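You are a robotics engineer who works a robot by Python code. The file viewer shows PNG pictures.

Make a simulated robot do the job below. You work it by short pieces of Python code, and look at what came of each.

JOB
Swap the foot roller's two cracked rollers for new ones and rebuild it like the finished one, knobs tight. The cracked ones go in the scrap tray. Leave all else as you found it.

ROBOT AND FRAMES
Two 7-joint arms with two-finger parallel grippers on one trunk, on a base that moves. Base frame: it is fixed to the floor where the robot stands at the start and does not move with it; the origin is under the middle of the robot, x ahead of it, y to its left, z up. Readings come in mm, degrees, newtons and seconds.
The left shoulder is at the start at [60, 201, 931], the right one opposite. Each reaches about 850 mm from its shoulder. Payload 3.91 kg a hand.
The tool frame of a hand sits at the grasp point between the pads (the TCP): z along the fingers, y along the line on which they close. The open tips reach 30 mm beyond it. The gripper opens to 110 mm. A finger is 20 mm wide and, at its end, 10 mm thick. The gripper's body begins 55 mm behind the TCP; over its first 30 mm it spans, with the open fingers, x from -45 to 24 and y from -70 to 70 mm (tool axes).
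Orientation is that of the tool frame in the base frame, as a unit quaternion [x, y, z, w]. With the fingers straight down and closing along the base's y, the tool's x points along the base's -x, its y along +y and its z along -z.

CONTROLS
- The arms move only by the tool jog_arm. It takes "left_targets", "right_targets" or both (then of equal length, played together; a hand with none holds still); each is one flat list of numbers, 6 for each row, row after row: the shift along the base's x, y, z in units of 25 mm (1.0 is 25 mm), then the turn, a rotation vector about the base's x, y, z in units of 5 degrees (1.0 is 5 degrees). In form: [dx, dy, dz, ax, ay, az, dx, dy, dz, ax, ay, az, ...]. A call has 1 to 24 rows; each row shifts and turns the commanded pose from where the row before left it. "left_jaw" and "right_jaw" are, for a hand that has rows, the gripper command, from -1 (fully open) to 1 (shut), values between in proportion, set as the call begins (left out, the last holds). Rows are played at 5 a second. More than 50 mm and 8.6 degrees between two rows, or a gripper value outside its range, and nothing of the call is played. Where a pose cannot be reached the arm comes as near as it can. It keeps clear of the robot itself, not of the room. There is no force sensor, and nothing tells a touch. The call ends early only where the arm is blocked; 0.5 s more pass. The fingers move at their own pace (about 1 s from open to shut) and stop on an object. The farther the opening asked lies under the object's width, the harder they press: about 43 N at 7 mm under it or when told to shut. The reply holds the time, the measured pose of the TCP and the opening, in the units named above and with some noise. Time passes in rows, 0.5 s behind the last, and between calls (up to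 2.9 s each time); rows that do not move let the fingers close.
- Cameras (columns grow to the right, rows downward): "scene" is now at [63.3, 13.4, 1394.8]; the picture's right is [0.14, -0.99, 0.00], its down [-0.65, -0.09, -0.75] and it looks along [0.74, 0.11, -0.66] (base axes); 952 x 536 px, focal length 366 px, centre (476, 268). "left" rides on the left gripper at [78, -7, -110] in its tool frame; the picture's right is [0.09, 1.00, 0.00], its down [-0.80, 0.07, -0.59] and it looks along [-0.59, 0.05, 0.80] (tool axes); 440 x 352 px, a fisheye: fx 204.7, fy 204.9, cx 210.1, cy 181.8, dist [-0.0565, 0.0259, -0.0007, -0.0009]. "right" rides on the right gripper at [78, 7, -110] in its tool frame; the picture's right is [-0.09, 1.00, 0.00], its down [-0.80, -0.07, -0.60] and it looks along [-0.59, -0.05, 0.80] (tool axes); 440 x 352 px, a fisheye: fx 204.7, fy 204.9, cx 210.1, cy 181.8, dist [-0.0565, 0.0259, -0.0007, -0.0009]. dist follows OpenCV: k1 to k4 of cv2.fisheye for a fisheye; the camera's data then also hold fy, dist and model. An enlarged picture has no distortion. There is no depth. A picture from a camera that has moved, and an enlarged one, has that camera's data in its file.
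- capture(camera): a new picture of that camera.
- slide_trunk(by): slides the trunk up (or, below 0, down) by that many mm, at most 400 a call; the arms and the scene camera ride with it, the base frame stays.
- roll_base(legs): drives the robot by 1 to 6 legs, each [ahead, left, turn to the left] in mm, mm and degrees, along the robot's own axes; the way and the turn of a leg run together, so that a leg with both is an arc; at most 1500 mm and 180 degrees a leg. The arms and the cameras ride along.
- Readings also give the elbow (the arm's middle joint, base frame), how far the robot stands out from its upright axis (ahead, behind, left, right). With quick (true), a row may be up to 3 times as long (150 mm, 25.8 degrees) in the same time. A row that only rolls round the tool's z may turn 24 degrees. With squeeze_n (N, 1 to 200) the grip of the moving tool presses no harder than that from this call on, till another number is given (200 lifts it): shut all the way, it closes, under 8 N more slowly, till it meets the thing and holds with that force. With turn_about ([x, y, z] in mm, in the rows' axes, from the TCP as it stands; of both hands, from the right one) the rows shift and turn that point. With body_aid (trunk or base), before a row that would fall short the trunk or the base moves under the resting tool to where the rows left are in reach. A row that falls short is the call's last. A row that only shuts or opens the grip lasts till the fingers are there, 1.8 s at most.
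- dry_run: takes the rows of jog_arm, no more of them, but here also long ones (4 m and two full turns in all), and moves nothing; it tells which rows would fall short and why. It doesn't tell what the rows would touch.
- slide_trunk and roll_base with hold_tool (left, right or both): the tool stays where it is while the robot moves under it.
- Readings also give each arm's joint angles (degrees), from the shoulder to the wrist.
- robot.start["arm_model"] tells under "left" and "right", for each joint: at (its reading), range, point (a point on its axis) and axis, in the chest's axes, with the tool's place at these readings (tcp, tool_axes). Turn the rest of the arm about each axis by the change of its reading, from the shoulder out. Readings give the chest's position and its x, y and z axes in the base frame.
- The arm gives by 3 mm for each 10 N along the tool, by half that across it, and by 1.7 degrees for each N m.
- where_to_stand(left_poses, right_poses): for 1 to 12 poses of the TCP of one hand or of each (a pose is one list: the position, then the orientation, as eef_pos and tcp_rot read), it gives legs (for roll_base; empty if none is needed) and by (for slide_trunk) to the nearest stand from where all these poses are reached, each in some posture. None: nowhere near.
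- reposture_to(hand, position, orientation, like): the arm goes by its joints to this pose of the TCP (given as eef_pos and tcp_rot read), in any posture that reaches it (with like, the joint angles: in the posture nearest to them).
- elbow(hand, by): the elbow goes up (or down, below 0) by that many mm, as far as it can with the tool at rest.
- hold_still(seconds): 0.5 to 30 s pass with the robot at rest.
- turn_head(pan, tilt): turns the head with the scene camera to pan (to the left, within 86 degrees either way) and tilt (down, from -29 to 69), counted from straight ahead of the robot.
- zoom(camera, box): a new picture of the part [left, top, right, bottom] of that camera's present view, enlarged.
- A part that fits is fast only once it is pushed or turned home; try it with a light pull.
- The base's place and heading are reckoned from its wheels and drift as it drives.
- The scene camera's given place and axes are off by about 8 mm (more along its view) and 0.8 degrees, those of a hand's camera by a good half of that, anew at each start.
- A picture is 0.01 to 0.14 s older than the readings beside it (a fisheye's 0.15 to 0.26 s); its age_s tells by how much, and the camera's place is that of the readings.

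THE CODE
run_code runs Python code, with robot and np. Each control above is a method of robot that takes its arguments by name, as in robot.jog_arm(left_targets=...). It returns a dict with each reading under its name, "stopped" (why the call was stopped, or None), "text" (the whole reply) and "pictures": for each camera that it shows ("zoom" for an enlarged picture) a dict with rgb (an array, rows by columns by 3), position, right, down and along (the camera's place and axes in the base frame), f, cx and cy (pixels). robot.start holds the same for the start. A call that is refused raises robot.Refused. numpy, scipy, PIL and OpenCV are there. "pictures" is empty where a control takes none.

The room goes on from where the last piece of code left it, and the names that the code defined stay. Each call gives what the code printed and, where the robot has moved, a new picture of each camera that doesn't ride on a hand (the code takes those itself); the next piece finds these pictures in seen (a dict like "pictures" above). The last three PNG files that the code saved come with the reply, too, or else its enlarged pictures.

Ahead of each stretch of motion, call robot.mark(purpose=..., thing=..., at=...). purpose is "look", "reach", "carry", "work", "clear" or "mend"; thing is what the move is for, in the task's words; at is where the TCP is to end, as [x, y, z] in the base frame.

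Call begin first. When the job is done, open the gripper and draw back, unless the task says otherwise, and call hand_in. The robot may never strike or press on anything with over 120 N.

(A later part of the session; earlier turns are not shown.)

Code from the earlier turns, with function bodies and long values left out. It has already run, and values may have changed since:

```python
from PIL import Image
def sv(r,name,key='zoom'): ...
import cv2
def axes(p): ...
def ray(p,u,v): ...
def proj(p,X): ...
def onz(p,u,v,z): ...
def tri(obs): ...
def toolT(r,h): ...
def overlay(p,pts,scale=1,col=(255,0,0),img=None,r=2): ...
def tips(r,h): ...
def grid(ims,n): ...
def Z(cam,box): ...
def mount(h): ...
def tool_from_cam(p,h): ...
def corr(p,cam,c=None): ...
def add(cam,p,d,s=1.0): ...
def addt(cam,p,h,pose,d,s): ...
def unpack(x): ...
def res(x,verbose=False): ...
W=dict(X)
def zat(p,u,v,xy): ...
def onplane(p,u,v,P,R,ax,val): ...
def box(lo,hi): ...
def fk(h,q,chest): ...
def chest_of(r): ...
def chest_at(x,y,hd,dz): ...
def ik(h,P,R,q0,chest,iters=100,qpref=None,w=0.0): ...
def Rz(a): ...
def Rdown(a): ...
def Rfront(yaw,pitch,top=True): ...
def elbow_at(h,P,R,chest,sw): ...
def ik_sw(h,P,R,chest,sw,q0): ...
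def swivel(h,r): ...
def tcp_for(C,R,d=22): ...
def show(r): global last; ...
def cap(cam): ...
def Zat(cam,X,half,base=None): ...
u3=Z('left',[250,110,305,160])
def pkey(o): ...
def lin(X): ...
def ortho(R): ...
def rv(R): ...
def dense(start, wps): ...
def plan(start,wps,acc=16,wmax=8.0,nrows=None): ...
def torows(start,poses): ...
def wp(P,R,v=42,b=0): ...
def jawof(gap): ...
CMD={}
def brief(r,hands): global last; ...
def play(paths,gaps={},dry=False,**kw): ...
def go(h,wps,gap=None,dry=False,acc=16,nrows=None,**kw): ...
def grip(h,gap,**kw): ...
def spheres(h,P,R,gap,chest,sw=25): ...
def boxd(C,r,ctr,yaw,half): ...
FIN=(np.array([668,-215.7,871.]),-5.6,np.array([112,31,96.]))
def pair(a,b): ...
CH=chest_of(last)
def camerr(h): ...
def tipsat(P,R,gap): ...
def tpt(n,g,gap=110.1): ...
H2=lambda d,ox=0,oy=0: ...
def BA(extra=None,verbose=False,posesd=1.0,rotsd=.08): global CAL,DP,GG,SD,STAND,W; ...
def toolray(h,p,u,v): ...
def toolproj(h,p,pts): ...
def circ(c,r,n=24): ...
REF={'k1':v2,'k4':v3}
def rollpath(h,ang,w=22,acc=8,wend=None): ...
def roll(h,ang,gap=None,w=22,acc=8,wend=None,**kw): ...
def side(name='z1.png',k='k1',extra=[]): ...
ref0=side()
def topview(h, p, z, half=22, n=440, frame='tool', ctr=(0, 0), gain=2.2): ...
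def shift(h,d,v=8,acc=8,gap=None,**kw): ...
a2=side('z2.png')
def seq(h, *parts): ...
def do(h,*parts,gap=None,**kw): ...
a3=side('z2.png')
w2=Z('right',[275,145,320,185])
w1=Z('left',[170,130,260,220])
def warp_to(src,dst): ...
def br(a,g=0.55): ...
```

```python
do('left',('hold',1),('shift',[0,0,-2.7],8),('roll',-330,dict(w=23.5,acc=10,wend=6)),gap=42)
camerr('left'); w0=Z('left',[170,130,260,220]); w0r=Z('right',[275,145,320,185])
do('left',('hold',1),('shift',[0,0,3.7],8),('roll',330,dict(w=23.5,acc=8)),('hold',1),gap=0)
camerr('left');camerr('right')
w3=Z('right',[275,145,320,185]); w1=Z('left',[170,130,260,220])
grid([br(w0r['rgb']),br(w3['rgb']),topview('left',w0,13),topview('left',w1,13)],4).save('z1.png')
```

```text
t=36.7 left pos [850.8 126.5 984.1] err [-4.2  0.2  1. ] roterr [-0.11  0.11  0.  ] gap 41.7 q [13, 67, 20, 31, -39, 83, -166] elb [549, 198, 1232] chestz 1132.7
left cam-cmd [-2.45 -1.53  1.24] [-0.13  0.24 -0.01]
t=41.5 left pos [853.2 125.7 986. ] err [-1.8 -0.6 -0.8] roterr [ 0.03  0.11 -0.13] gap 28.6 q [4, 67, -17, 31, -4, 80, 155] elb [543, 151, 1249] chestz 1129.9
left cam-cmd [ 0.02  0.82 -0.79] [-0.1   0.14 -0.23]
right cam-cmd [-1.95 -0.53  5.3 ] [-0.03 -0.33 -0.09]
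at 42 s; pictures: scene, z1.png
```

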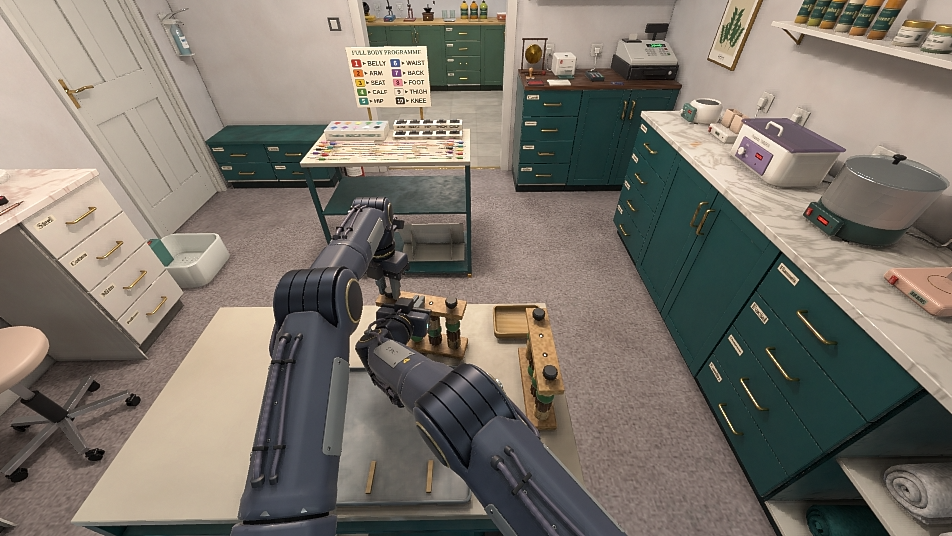

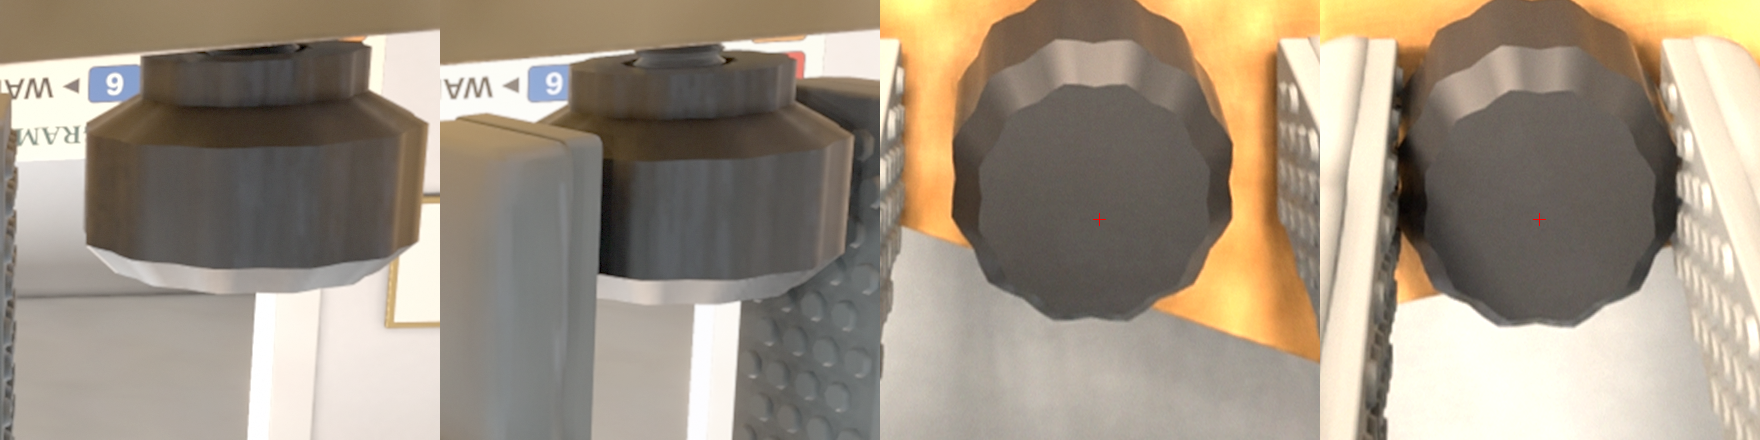

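```python
def ktop(w,x0=256,x1=270):
    c=w['rgb'][:,x0:x1].astype(float).mean((1,2)); 
    return 200+int(np.argmax(c[200:]>c[400:430].mean()*0.85))
print(ktop(w2),ktop(w3))
prev=ktop(w3); ims=[]
for i in range(2):
    do('left',('hold',1),('shift',[0,0,-2.6],8),('roll',-330,dict(w=23.5,acc=10,wend=8)),gap=42)
    do('left',('hold',1),('shift',[0,0,3.7],8),('roll',330,dict(w=23.5,acc=8)),('hold',1),gap=0)
    camerr('left'); w3=Z('right',[275,145,320,185]); k=ktop(w3); print('top',k,(k-prev)/10.3); ims.append(br(w3['rgb']))
    if not 7<k-prev<16: break
    prev=k
w1=Z('left',[170,130,260,220])
grid(ims+[topview('left',w1,13)],3).save('z1.png')
```

```text
294 305
t=46.1 left pos [853.3 125.4 985. ] err [-1.7 -0.9  0.8] roterr [-0.   -0.11 -0.11] gap 41.7 q [13, 67, 21, 31, -39, 83, -166] elb [552, 201, 1230] chestz 1128.8
t=50.8 left pos [853.  126.8 987.9] err [-2.   0.5  0. ] roterr [ 0.27 -0.31  0.34] gap 28.7 q [3, 66, -18, 32, -4, 79, 155] elb [540, 150, 1255] chestz 1133.3
left cam-cmd [-2.61  0.55 -0.05] [ 0.18 -0.21  0.44]
top 317 1.1650485436893203
t=55.3 left pos [853.7 125.8 986.2] err [-1.3 -0.5  0.9] roterr [ 0.11 -0.   -0.23] gap 42.8 q [13, 67, 19, 31, -38, 83, -166] elb [547, 193, 1231] chestz 1128.1
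t=59.9 left pos [851.1 126.2 993. ] err [-3.9 -0.1  4. ] roterr [0.06 0.22 0.34] gap 28.9 q [4, 67, -16, 30, -5, 81, 156] elb [543, 151, 1247] chestz 1129.3
left cam-cmd [-1.17 -0.11  3.63] [0.15 0.11 0.34]
top 377 5.825242718446601
at 60 s; pictures: scene, z1.png
```

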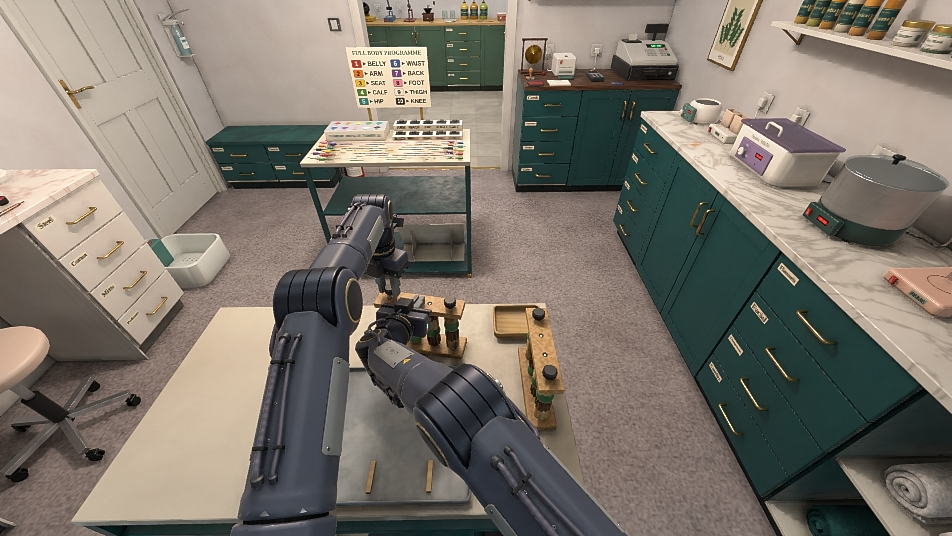

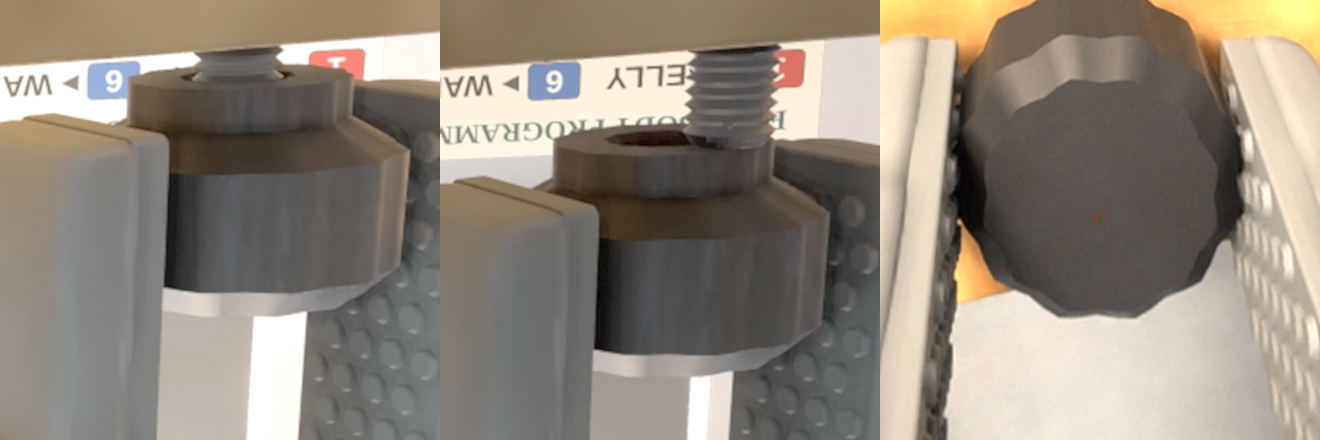

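```python
camerr('right');camerr('left')
a4=side('z1.png',extra=[overlay(ref0[0],[]),overlay(a3[1],[]),overlay(ref0[2],[])])
t6=Zat('scene',[830,50,880],80); overlay(corr(t6,'scene'),[W[k] for k in('h3','k4','bNR','bFR','b4','wbNR','bNL')],r=2).save('z2.png')
```

```text
right cam-cmd [-1.6   1.93  7.13] [-0.06 -0.43 -0.07]
left cam-cmd [-1.17 -0.11  3.63] [0.15 0.11 0.34]
at 60 s; pictures: z1.png, z2.png
```

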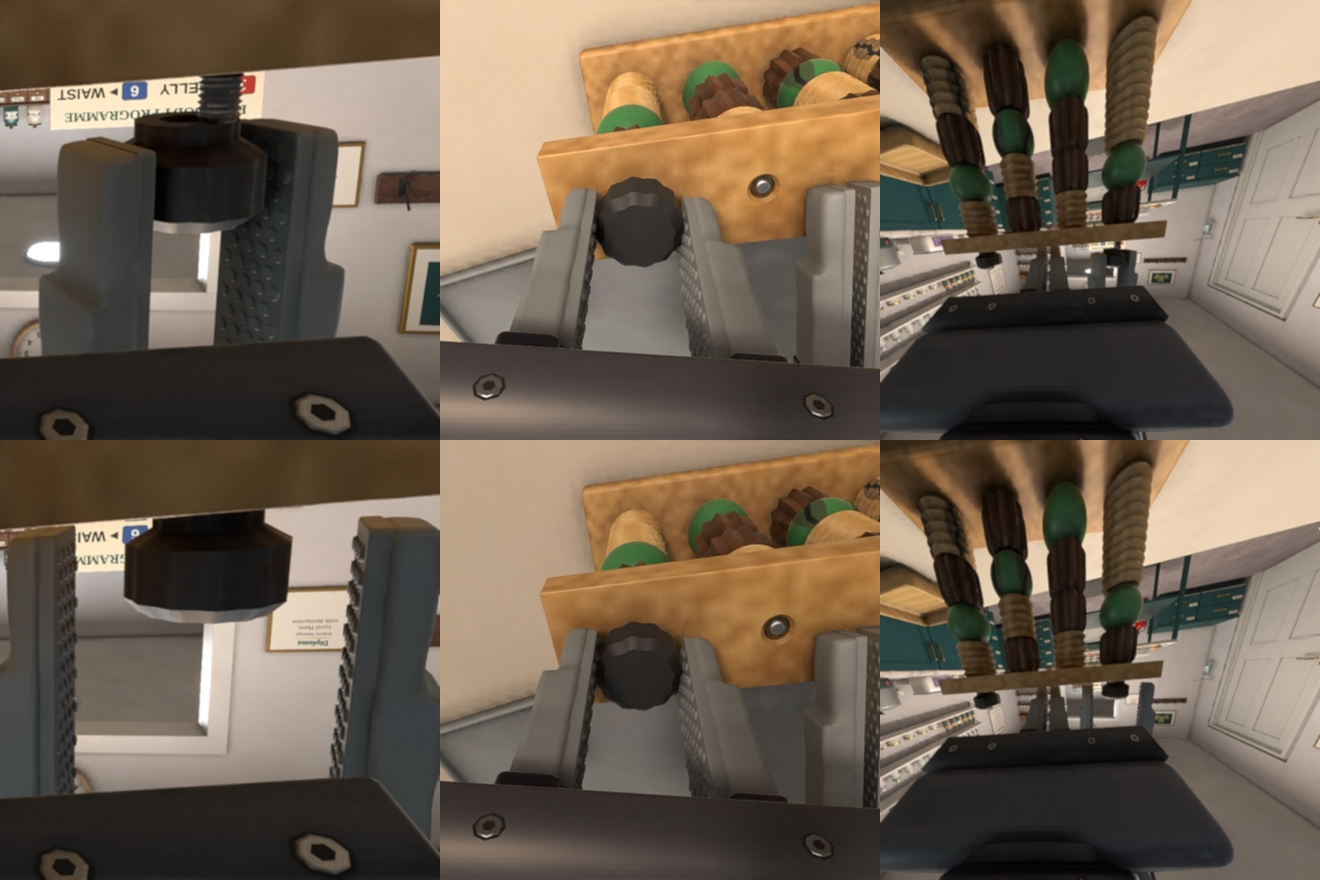

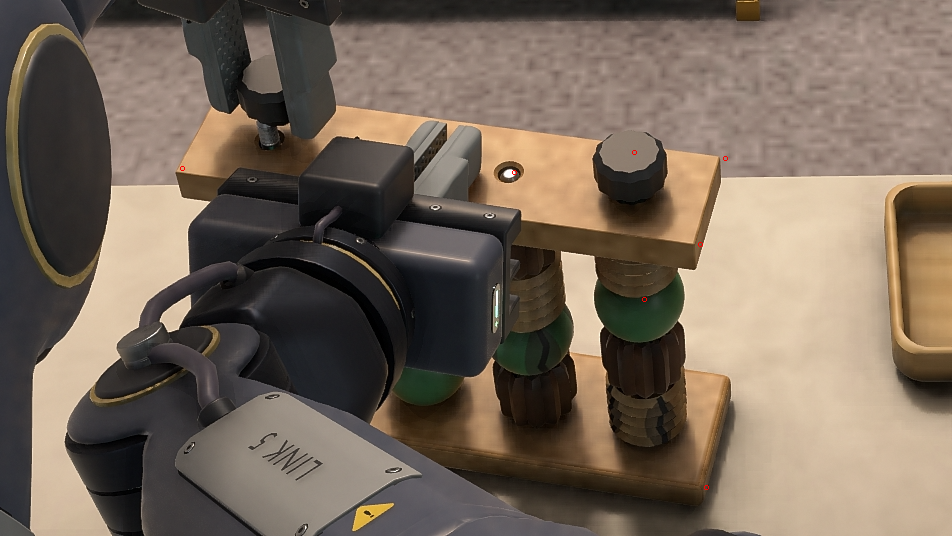

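```python
cw=corr(w3,'right'); kxy=tool_from_cam(cap('left'),'left')[0][:2]
print('hub bottom',zat(cw,222,140,kxy),'top near edge',zat(cw,250,377,kxy-12*np.array([np.cos(.2),np.sin(.2)])),'stud tip',zat(cw,292,143,kxy+[-2,4]))
print('bar edge',zat(cw,250,48,kxy-27*np.array([np.cos(.2),np.sin(.2)])), 'hand',tool_from_cam(cap('left'),'left')[0],last['left_eef_pos'])
# new ribbed roller: fit its bottom from the first scene view
def ringpts(c,r,z,n=36): return circ([c[0],c[1],z],r,n)
ims=[]
for zb0 in (780,784):
    cu=corr(u3,'left'); im=overlay(cu,ringpts(W['rhole'],17.5,zb0+3)+ringpts(W['rhole'],15,W['rhole'][2]),2,r=1).crop((200,300,600,700)); ims.append(im)
t7=Zat('scene',W['rhole']-[0,0,15],24); ct7=corr(t7,'scene')
for zb0 in (780,784): ims.append(overlay(ct7,ringpts(W['rhole'],15,zb0)+ringpts(W['rhole'],15,W['rhole'][2]),2,r=1).crop((752,336,1152,736)))
grid(ims,4).save('z1.png')
```

```text
hub bottom [853.89 125.56 961.61] top near edge [841.6  127.79 981.89] stud tip [851.67 131.4  961.71]
bar edge [826.95 124.64 949.75] hand [853.83 126.19 992.63] [851.1, 126.2, 993.0]
at 60 s; pictures: z1.png
```

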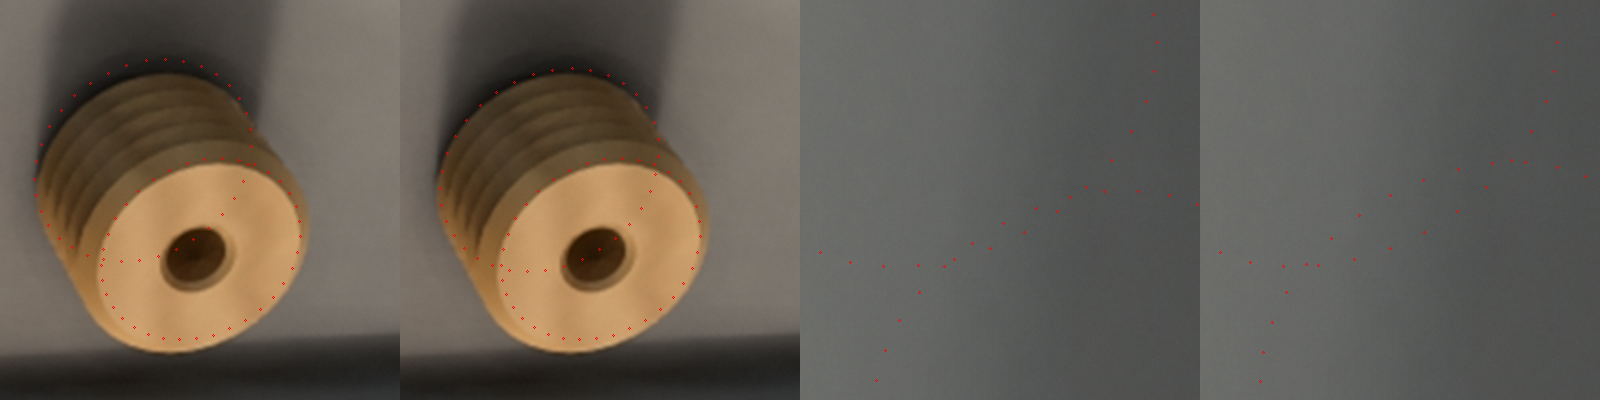

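```python
KS={'k1':np.array([668,345.]),'k4':np.array([728,338.])}
P,R=CMD['left']; Rk=Rdown(0)
wps=[wp(P+[0,0,22],R,v=14,b=10),wp([800,255,1005],Rdown(100),b=50),wp([*KS['k1'],880],Rdown(15),b=40),wp([*KS['k1'],832],Rk,v=25,b=5),wp([*KS['k1'],816.5],Rk,v=7)]
pth=seq('left',('wps',wps),('hold',1))
b=spheres('right',*CMD['right'],4,CH,sw=-5)
print(len(pth),[round(pair(spheres('left',P_,R_,29,CH),b)) for P_,R_ in pth[::2]])
play({'left':pth},dry=True)
```

```text
25 [42, 51, 55, 79, 99, 74, 48, 44, 68, 103, 100, 99, 99]
rows 25 dry: every row is in reach
at 60 s; pictures: scene
```

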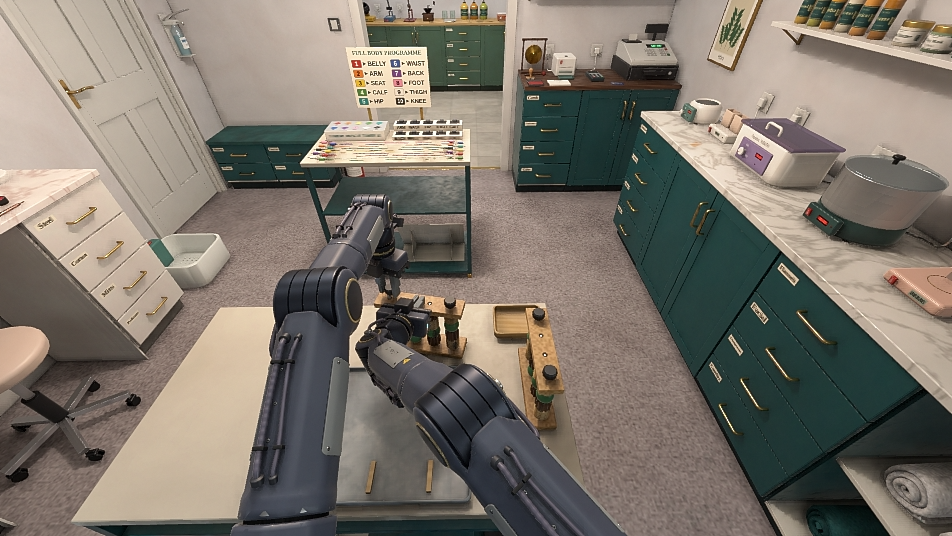

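```python
plan.__defaults__=(16,8.45,None)
def run(h,*parts,gap=None,**kw):
    pth=seq(h,*parts); r=play({h:pth},dry=True)
    if 'every row is in reach' not in r['text']: raise RuntimeError('not in reach')
    return play({h:pth},{} if gap is None else {h:gap},**kw)
robot.mark(purpose='carry',thing='left knob to the work tray',at=[668,345,817])
run('left',('wps',wps),('hold',1))
camerr('left')
w1=Z('left',[130,90,310,240]); overlay(w1,[],1.5).save('z1.png')
```

```text
rows 24 dry: every row is in reach
t=65.0 left pos [664.4 344.2 817. ] err [-3.6 -0.8  0.5] roterr [-0.23  0.   -0.23] gap 28.9 q [43, 51, 7, 84, -36, 38, 2] elb [470, 353, 1269] chestz 1130.8
left cam-cmd [-2.68  0.34 -0.32] [-0.23 -0.01 -0.09]
at 65 s; pictures: scene, z1.png
```

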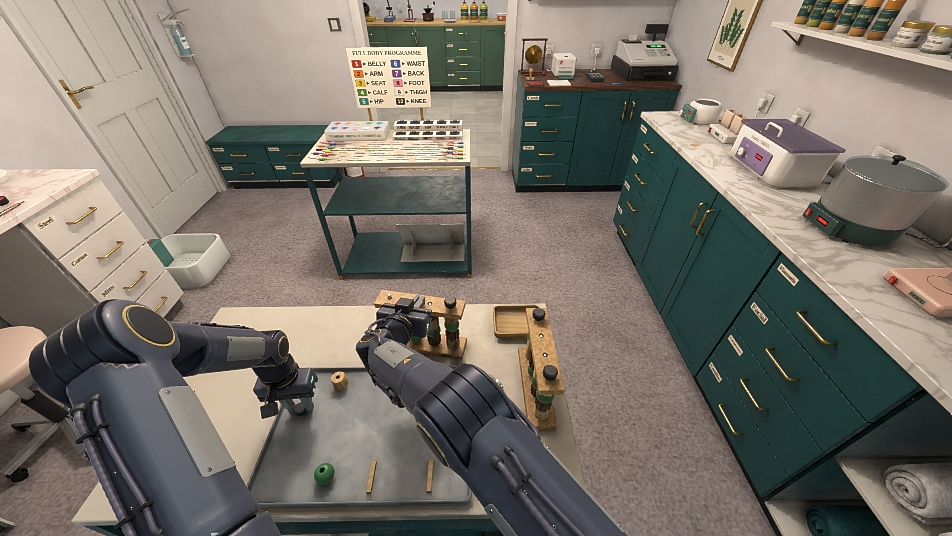

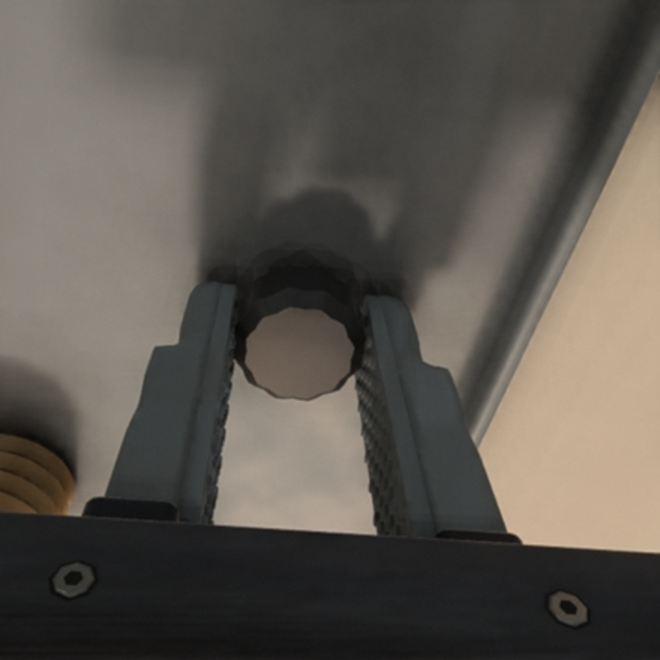

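```python
CMD['left']=(CMD['left'][0]+[-2.8,-0.15,1.0],CMD['left'][1])
CMD['right']=(CMD['right'][0]+[-1.0,0.2,1.2],CMD['right'][1])
do('left',('shift',[0,0,-2.8],4),('hold',1))
camerr('left')
w2=Z('left',[130,90,310,240]); 
a_=np.asarray(w1['rgb']);b_=np.asarray(w2['rgb'])
grid([br(a_[100:320,90:330],.6).resize((600,550),Image.BICUBIC),br(b_[100:320,90:330],.6).resize((600,550),Image.BICUBIC)],2).save('z1.png')
```

```text
t=65.4 left pos [665.  344.5 816.6] err [-0.2  -0.35  1.9 ] roterr [-0.23 -0.11 -0.11] gap 28.9 q [43, 51, 7, 84, -36, 37, 3] elb [470, 353, 1269] chestz 1130.9
left cam-cmd [ 0.85 -0.5   0.6 ] [-0.13 -0.08  0.07]
at 65 s; pictures: scene, z1.png
```

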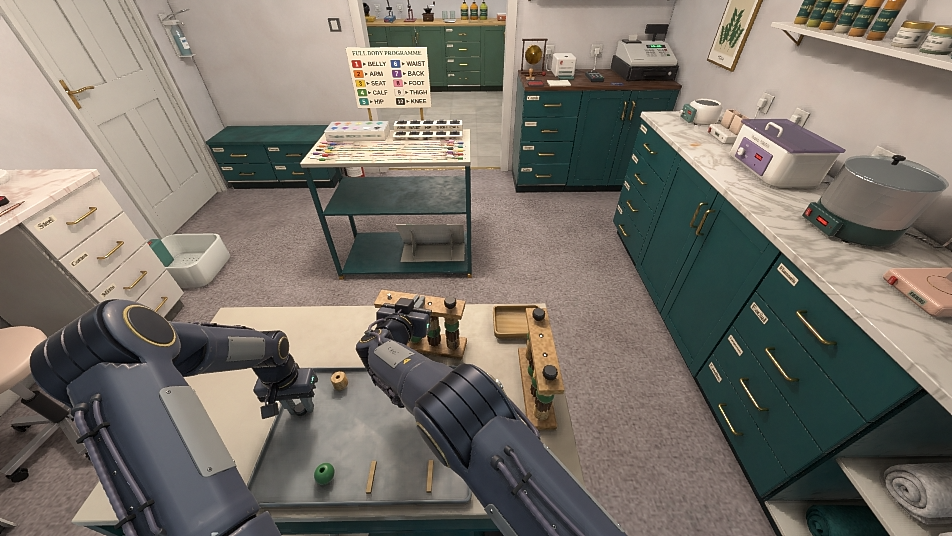

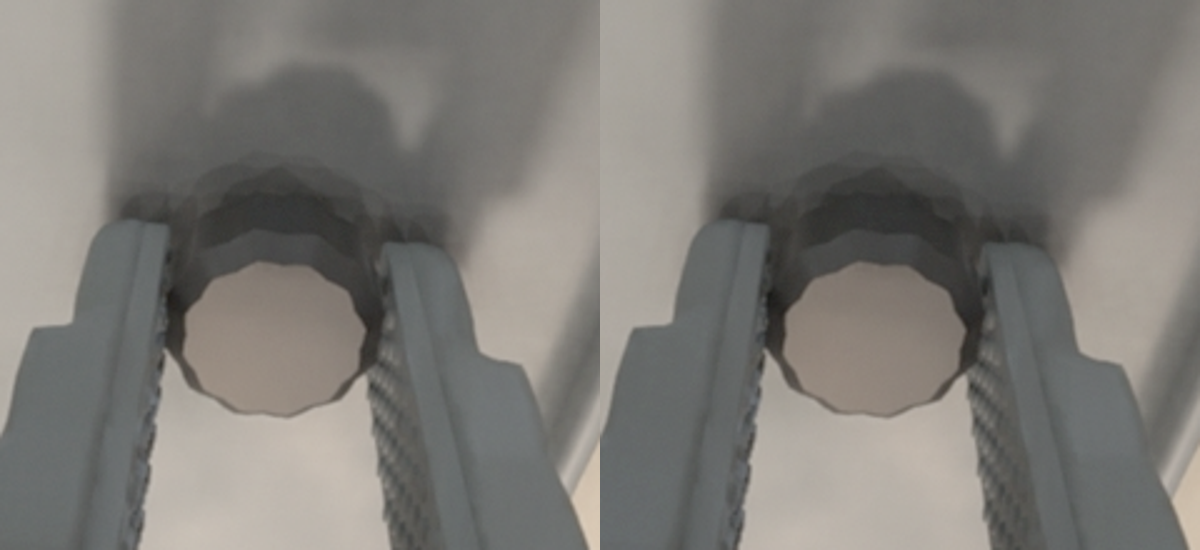

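```python
FLOOR=782.3
KPOSE={'k1':(CMD['left'][0]+[0,0,1.3],0.0)}
k4=onz(corr(t6,'scene'),630,152,969.3); print(k4)
P,R=CMD['left']
wps=[wp(P+[0,0,45],Rdown(-5),v=25,b=25),wp([790,290,985],Rdown(-60),b=50),wp([866,170,1040],Rdown(-105),b=50),wp([k4[0],k4[1],1022],Rdown(-168))]
pth=seq('left',('hold',1),('wps',wps),('hold',1))
b=spheres('right',*CMD['right'],4,CH,sw=-5)
FR=(np.array([827,55,868.]),72.2,np.array([112,31,92.]))
print(len(pth),[round(pair(spheres('left',P_,R_,46,CH),b)) for P_,R_ in pth[::2]],[round(boxd(*spheres('left',P_,R_,46,CH),*FR)) for P_,R_ in pth[::2]])
```

```text
[805.02 -19.95 969.3 ]
25 [99, 99, 102, 103, 108, 102, 87, 70, 52, 36, 22, 35, 41] [182, 189, 167, 136, 118, 93, 57, 43, 46, 41, 37, 32, 32]
at 65 s; pictures: none, as the robot has not moved
```

```python
wps=[wp(P+[0,0,45],Rdown(-8),v=28,b=25),wp([790,290,985],Rdown(-58),b=50),wp([880,140,1045],Rdown(-103),b=60),wp([k4[0],k4[1],1024],Rdown(-160))]
pth=seq('left',('hold',1),('wps',wps),('hold',1))
print(len(pth),[round(pair(spheres('left',P_,R_,46,CH),b)) for P_,R_ in pth[::2]])
robot.mark(purpose='reach',thing='right knob of the foot roller',at=[805,-20,982])
run('left',('hold',1),('wps',wps),('hold',1),gap=46)
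L5=camerr('left')
def atcmd(h,p):
    # the same picture, placed by the commanded pose
    t,A=mount(h); P,R=CMD[h]; q=dict(p); q['position']=P+R@t; q['right'],q['down'],q['along']=A@R.T; return q
w1=atcmd('left',Z('left',[165,100,265,190])); w2=atcmd('left',Z('left',[40,60,300,230]))
grid([topview('left',w1,969.3,frame='world',ctr=k4[:2]),overlay(corr(w2,'left'),[W[k] for k in('h2','h3','k4','bNR','bFR')])],2).save('z1.png')
```

```text
23 [99, 99, 103, 103, 104, 91, 68, 62, 42, 27, 36, 41]
rows 23 dry: every row is in reach
t=70.8 left pos [ 802.4  -20.4 1025. ] err [-2.62 -0.45  1.  ] roterr [ 0.13 -0.09 -0.3 ] gap 45.7 q [3, 66, 32, 40, -49, 86, -127] elb [542, 151, 1250] chestz 1127.5
left cam-cmd [-0.26  0.    0.54] [ 0.11  0.   -0.4 ]
at 71 s; pictures: scene, z1.png
```

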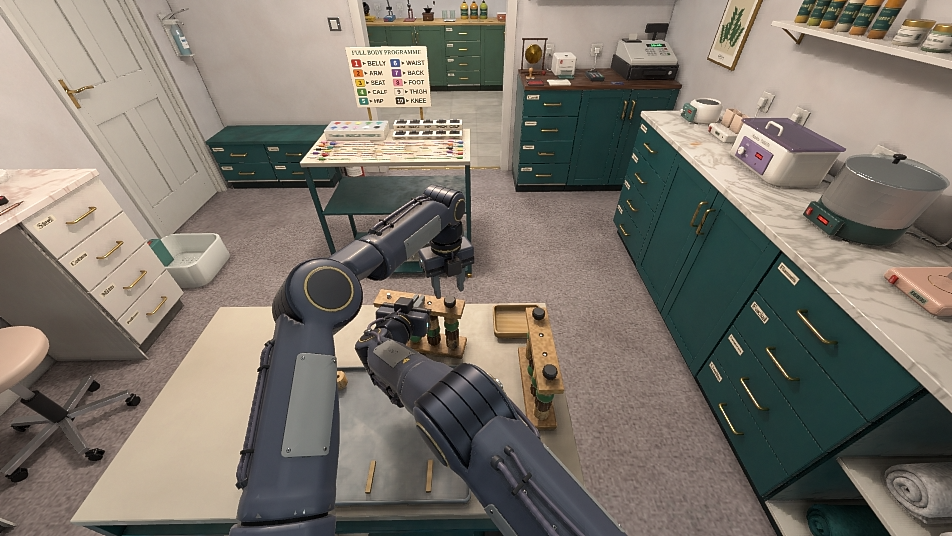

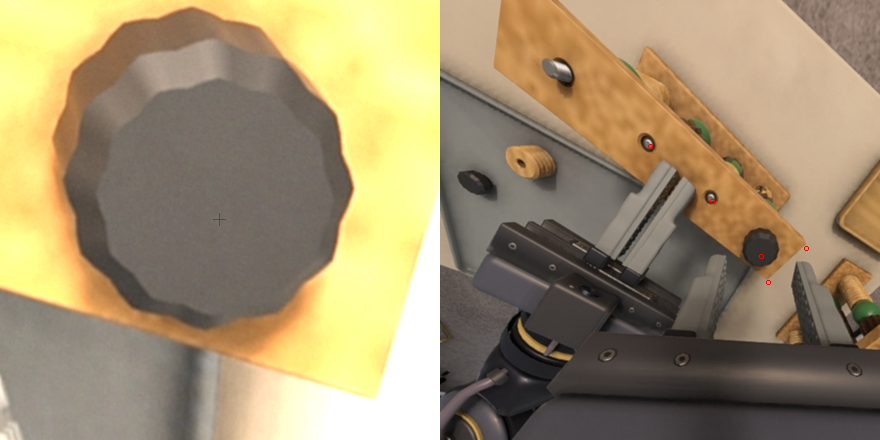

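```python
do('left',('wps',[wp([807.0,-19.8,982],Rdown(-195),v=12)],8),('hold',1))
camerr('left')
w1=Z('left',[170,130,260,220]); BOX4=[100,150,150,195]; w4=Z('right',BOX4); REF['k4z']=w4
grid([topview('left',w1,12.7),br(w4['rgb']),overlay(Z('right',[85,150,165,230]),[])],3).save('z1.png')
```

```text
t=72.4 left pos [805.4 -19.7 981.8] err [-1.6  0.1 -0.2] roterr [ 0.01  0.11 -0.29] gap 45.7 q [6, 69, 34, 41, -52, 82, -160] elb [549, 155, 1230] chestz 1127.5
left cam-cmd [ 0.13 -0.63 -0.12] [ 0.01  0.2  -0.31]
at 72 s; pictures: scene, z1.png
```

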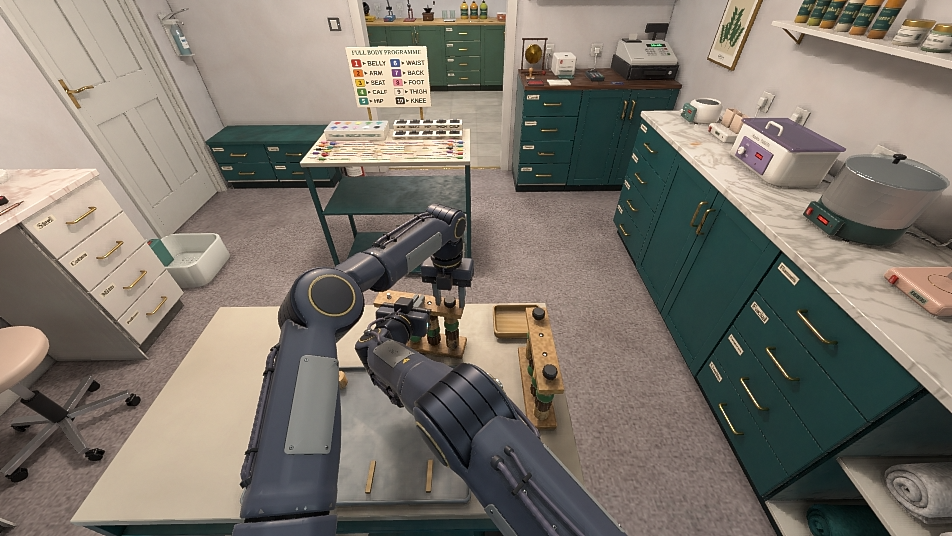

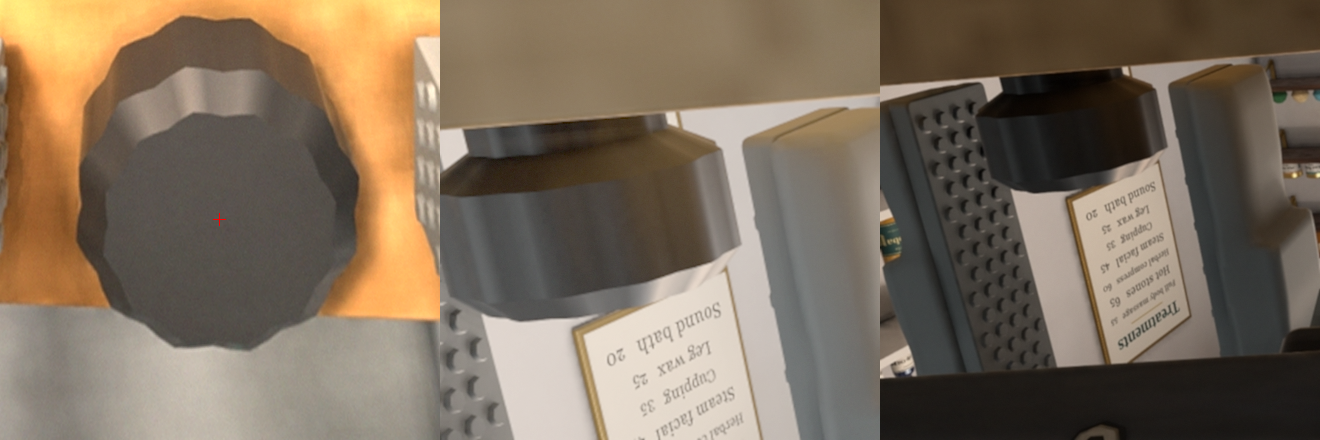

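```python
KT=np.asarray(topview('left',w1,12.7,gain=1.0)).astype(np.float32); KT0=np.array([-1.05,0.05])
def knobmask(im): 
    im=np.asarray(im).astype(np.float32); return np.clip((im[...,0]-im[...,2]-18)/25,0,1)
def knob_off(z=12.7):
    w=Z('left',[165,125,265,225]); im=topview('left',w,z,half=28,n=560,gain=1.0)
    T=knobmask(KT)[0:270,45:395]; M=cv2.matchTemplate(knobmask(im),T,cv2.TM_SQDIFF); y,x=np.unravel_index(M.argmin(),M.shape)
    return KT0+np.array([-(y-60)/10,(x-105)/10]),im
print(knob_off()[0])
robot.mark(purpose='work',thing='unscrew the right knob',at=[806,-19.5,987])
do('left',('shift',[-1.0,0.3,0],4),gap=0)
do('left',('hold',1),('roll',330,dict(w=23.5,acc=5,wend=8)),('hold',1))
camerr('left')
w1=Z('left',[170,130,260,220]); w5=Z('right',BOX4)
grid([topview('left',w1,12.7),br(w5['rgb']),overlay(Z('right',[60,20,380,240]),[])],3).save('z1.png')
```

```text
[-1.05  0.05]
t=73.3 left pos [805.3 -19.1 981.3] err [-0.7  0.4 -0.7] roterr [ 0.03  0.23 -0.17] gap 28.7 q [6, 69, 34, 42, -52, 82, -160] elb [549, 158, 1230] chestz 1127.5
t=77.4 left pos [805.8 -20.  983.2] err [-0.2 -0.5  1.2] roterr [0.09 0.21 0.33] gap 28.7 q [-8, 66, -9, 42, -12, 74, 158] elb [523, 95, 1277] chestz 1133.2
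left cam-cmd [-0.29 -1.01  2.34] [0.02 0.21 0.33]
at 77 s; pictures: scene, z1.png
```

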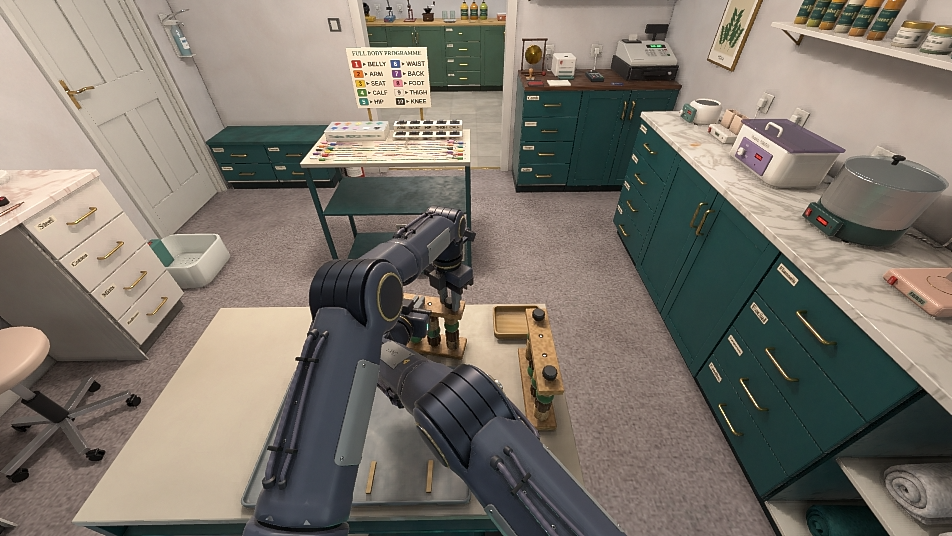

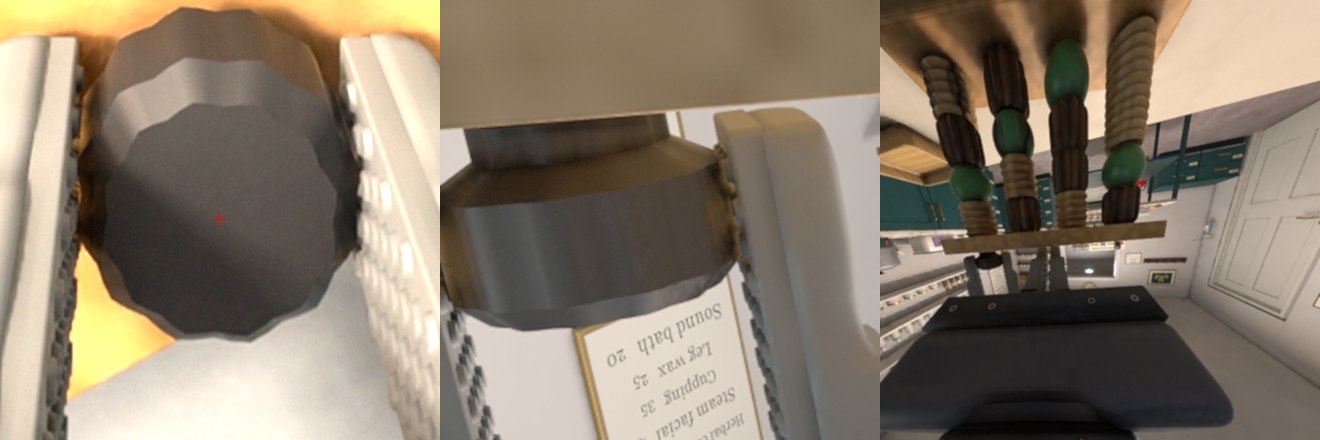

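```python
def recentre(z=12.7,lim=2.0):
    off,im=knob_off(z); d=CMD['left'][1]@np.r_[off,0]; print('  knob off',off)
    if np.linalg.norm(off)>4: im.save('z3.png'); raise RuntimeError('knob off')
    return d*min(1,lim/max(np.linalg.norm(d),1e-6))
ims=[]
for i in range(3):
    do('left',('hold',1),('roll',-330,dict(w=23.5,acc=10,wend=5)),gap=42)
    d=recentre(12.7-1.15)
    do('left',('shift',d+[0,0,1.15],4),('hold',1),('roll',330,dict(w=23.5,acc=6,wend=8)),gap=0)
    ims.append(br(Z('right',BOX4)['rgb']))
camerr('left')
grid(ims,3).save('z1.png')
```

```text
t=81.9 left pos [807.  -19.4 984. ] err [1.  0.1 2. ] roterr [-0.31  0.27 -0.29] gap 41.7 q [6, 70, 36, 41, -53, 83, -160] elb [552, 157, 1228] chestz 1131.6
  knob off [-0.55  0.15]
t=86.0 left pos [805.5 -20.1 985.1] err [ 0.07 -0.6   1.95] roterr [-0.04 -0.11 -0.03] gap 28.7 q [-9, 66, -10, 42, -11, 74, 157] elb [525, 91, 1275] chestz 1131.7
t=90.7 left pos [805.3 -20.7 984.4] err [-0.13 -1.2   1.25] roterr [-0.07  0.36  0.07] gap 41.3 q [6, 69, 36, 42, -53, 82, -160] elb [548, 159, 1230] chestz 1131.0
  knob off [-0.55 -0.05]
t=94.8 left pos [803.1 -19.  985.9] err [-1.81  0.31  1.6 ] roterr [-0.32  0.13  0.08] gap 28.7 q [-8, 66, -9, 42, -12, 74, 157] elb [525, 95, 1276] chestz 1130.7
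t=99.2 left pos [804.1 -19.9 983.9] err [-0.81 -0.59 -0.4 ] roterr [-0.1   0.13  0.07] gap 41.6 q [6, 69, 35, 42, -53, 82, -160] elb [551, 160, 1235] chestz 1132.0
  knob off [0.55 0.45]
t=103.4 left pos [804.9 -20.  988.1] err [-0.43 -0.11  2.65] roterr [0.   0.   0.33] gap 28.9 q [-8, 66, -8, 42, -13, 75, 158] elb [525, 96, 1276] chestz 1131.5
left cam-cmd [ 0.94 -0.4   1.12] [-0.06  0.11  0.36]
at 103 s; pictures: scene, z1.png
```

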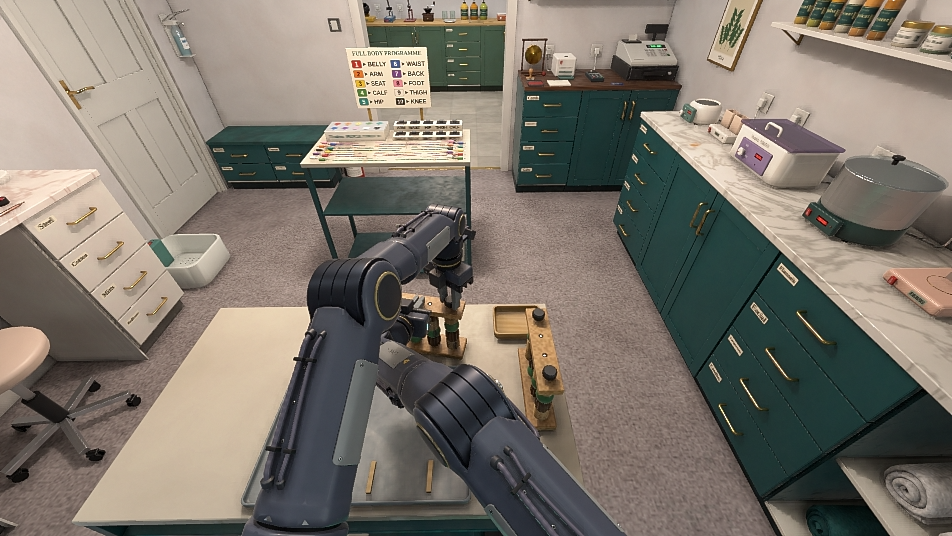

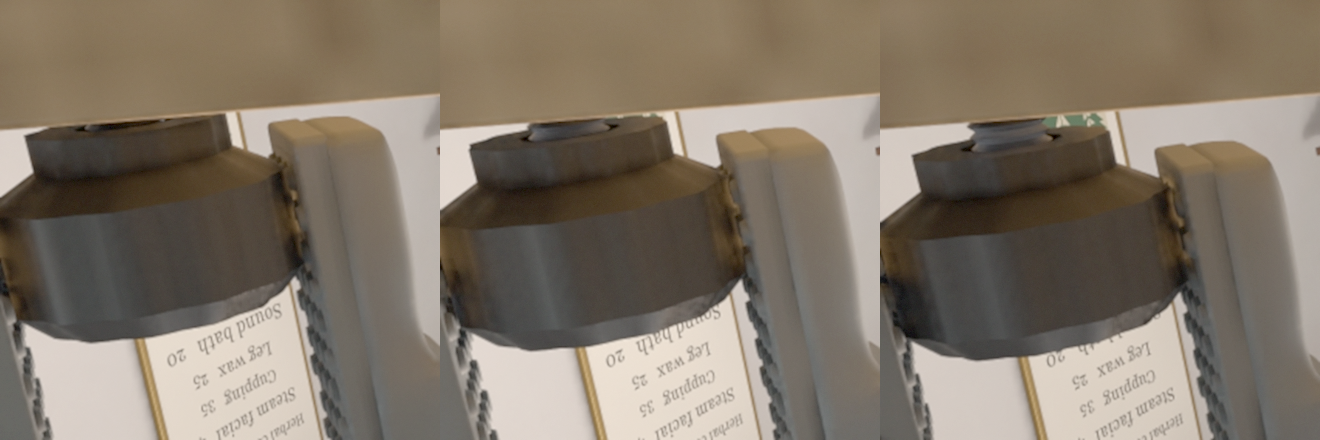

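```python
do('left',('hold',1),('roll',-330,dict(w=23.5,acc=10,wend=5)),gap=42)
d=recentre(12.7-1.15)
do('left',('shift',d+[0,0,1.15],4),('hold',1),('roll',150,dict(w=23.5,acc=6,wend=8)),('hold',1),gap=0)
camerr('left'); ims=[br(Z('right',BOX4)['rgb'])]
grid(ims+[overlay(Z('right',[60,20,380,240]),[])],2).save('z1.png')
```

```text
t=107.8 left pos [805.5 -18.5 986.4] err [0.17 1.39 0.95] roterr [-0.23  0.03  0.18] gap 41.5 q [6, 69, 35, 42, -52, 82, -160] elb [551, 156, 1232] chestz 1131.2
  knob off [-0.25  0.05]
t=110.4 left pos [804.5 -20.9 987.1] err [-0.57 -1.03  0.5 ] roterr [-0.11  0.04  0.33] gap 28.6 q [1, 66, 19, 42, -38, 79, -14] elb [541, 137, 1256] chestz 1130.4
left cam-cmd [ 1.19 -0.92  1.13] [-0.11 -0.03  0.12]
at 110 s; pictures: scene, z1.png
```

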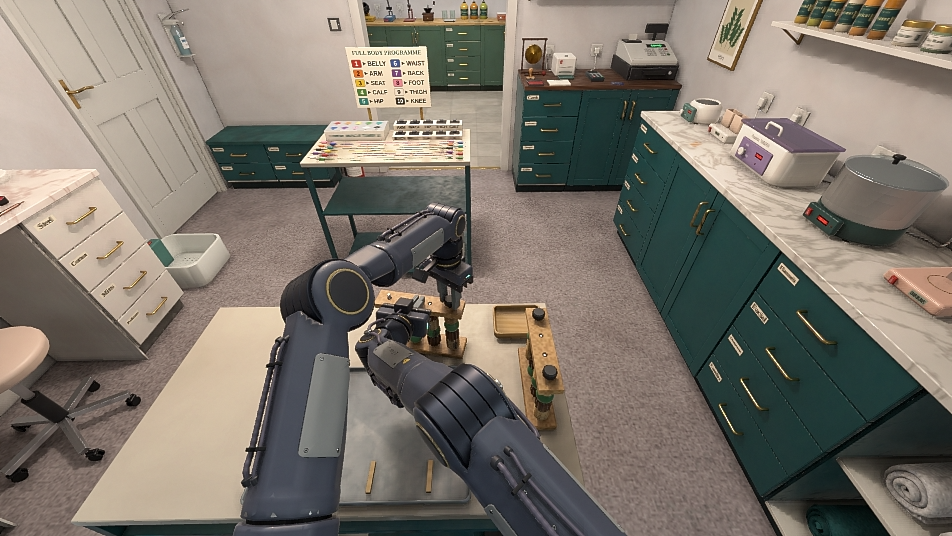

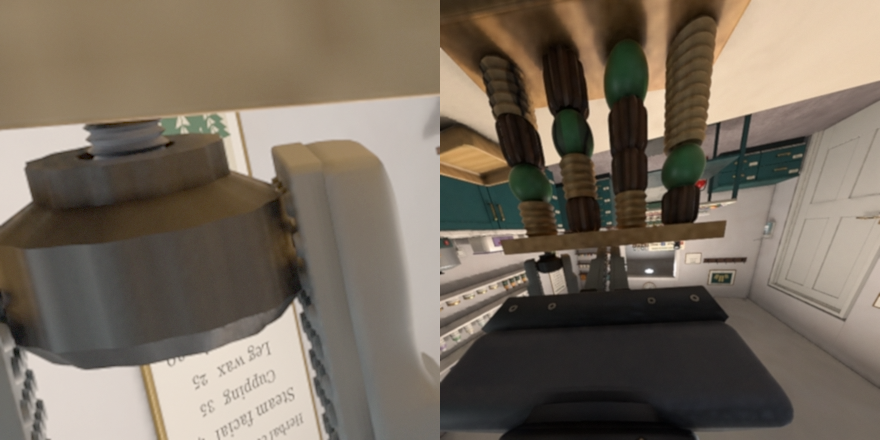

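```python
do('left',('shift',[0,0,4],4),('hold',1))
camerr('left'); ims=[br(Z('right',BOX4)['rgb'])]
grid(ims+[overlay(Z('right',[60,20,380,240]),[])],2).save('z1.png')
```

```text
t=111.4 left pos [806.3 -20.  989.9] err [ 1.23 -0.13 -0.7 ] roterr [-0.26 -0.02 -0.03] gap 28.6 q [1, 66, 19, 41, -38, 79, -14] elb [542, 134, 1257] chestz 1130.4
left cam-cmd [ 0.57 -0.51 -0.77] [-0.28  0.11  0.06]
at 111 s; pictures: scene, z1.png
```

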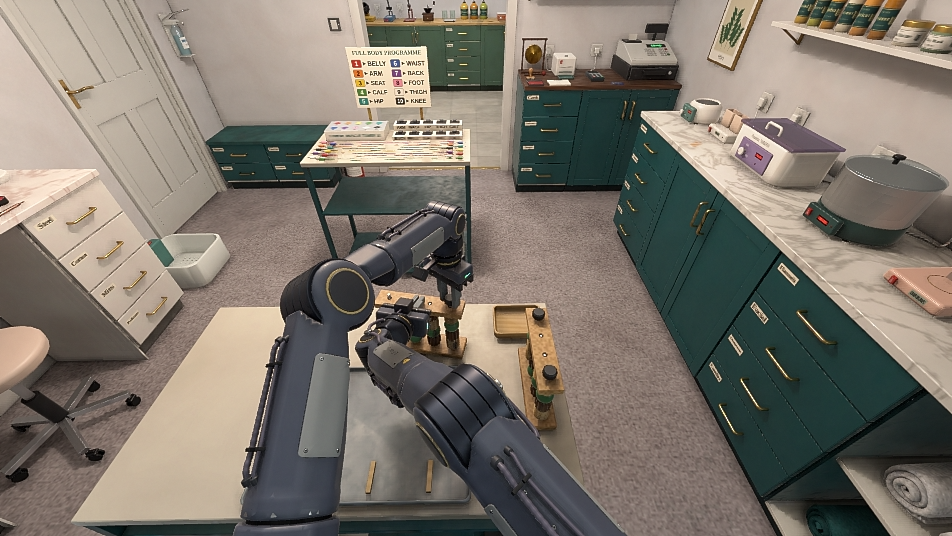

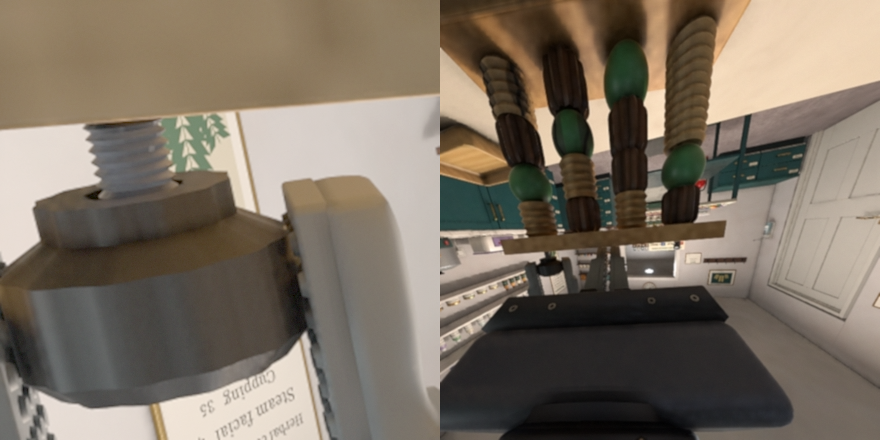

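```python
PARK=(np.array([520,-270,1110.]),Rfront(15,45,top=False))
P,R=CMD['right']; RPRESS=(P.copy(),R.copy())
prr=seq('right',('wps',[wp(P+[0,0,22],R,v=14,b=12),wp([700,-20,1075],Rfront(-8,27,top=False),b=70),wp(*PARK)]))
P,R=CMD['left']
pll=seq('left',('wps',[wp(P+[0,0,32],R,v=8,b=14),wp([835,200,1025],Rdown(-60),b=70,v=36),wp([*KS['k4'],900],Rdown(-75),b=45),wp([*KS['k4'],828],Rdown(-75),v=28,b=5),wp([*KS['k4'],813.7],Rdown(-75),v=7)]),('hold',1))
print(len(prr),len(pll))
for i in range(0,len(pll),2):
    a=spheres('left',*pll[i],29,CH);b=spheres('right',*prr[min(i,len(prr)-1)],4,CH,sw=0)
    print(i,round(pair(a,b)),round(boxd(*b,*FIN)),round(boxd(*a,*FR)),end=' | ')
play({'left':pll,'right':prr},dry=True);
```

```text
15 22
0 39 208 7 | 2 20 202 22 | 4 21 171 32 | 6 93 148 33 | 8 204 115 34 | 10 320 105 38 | 12 430 113 91 | 14 494 120 132 | 16 505 120 150 | 18 505 120 143 | 20 505 120 139 | rows 22 dry: every row is in reach
at 111 s; pictures: scene
```

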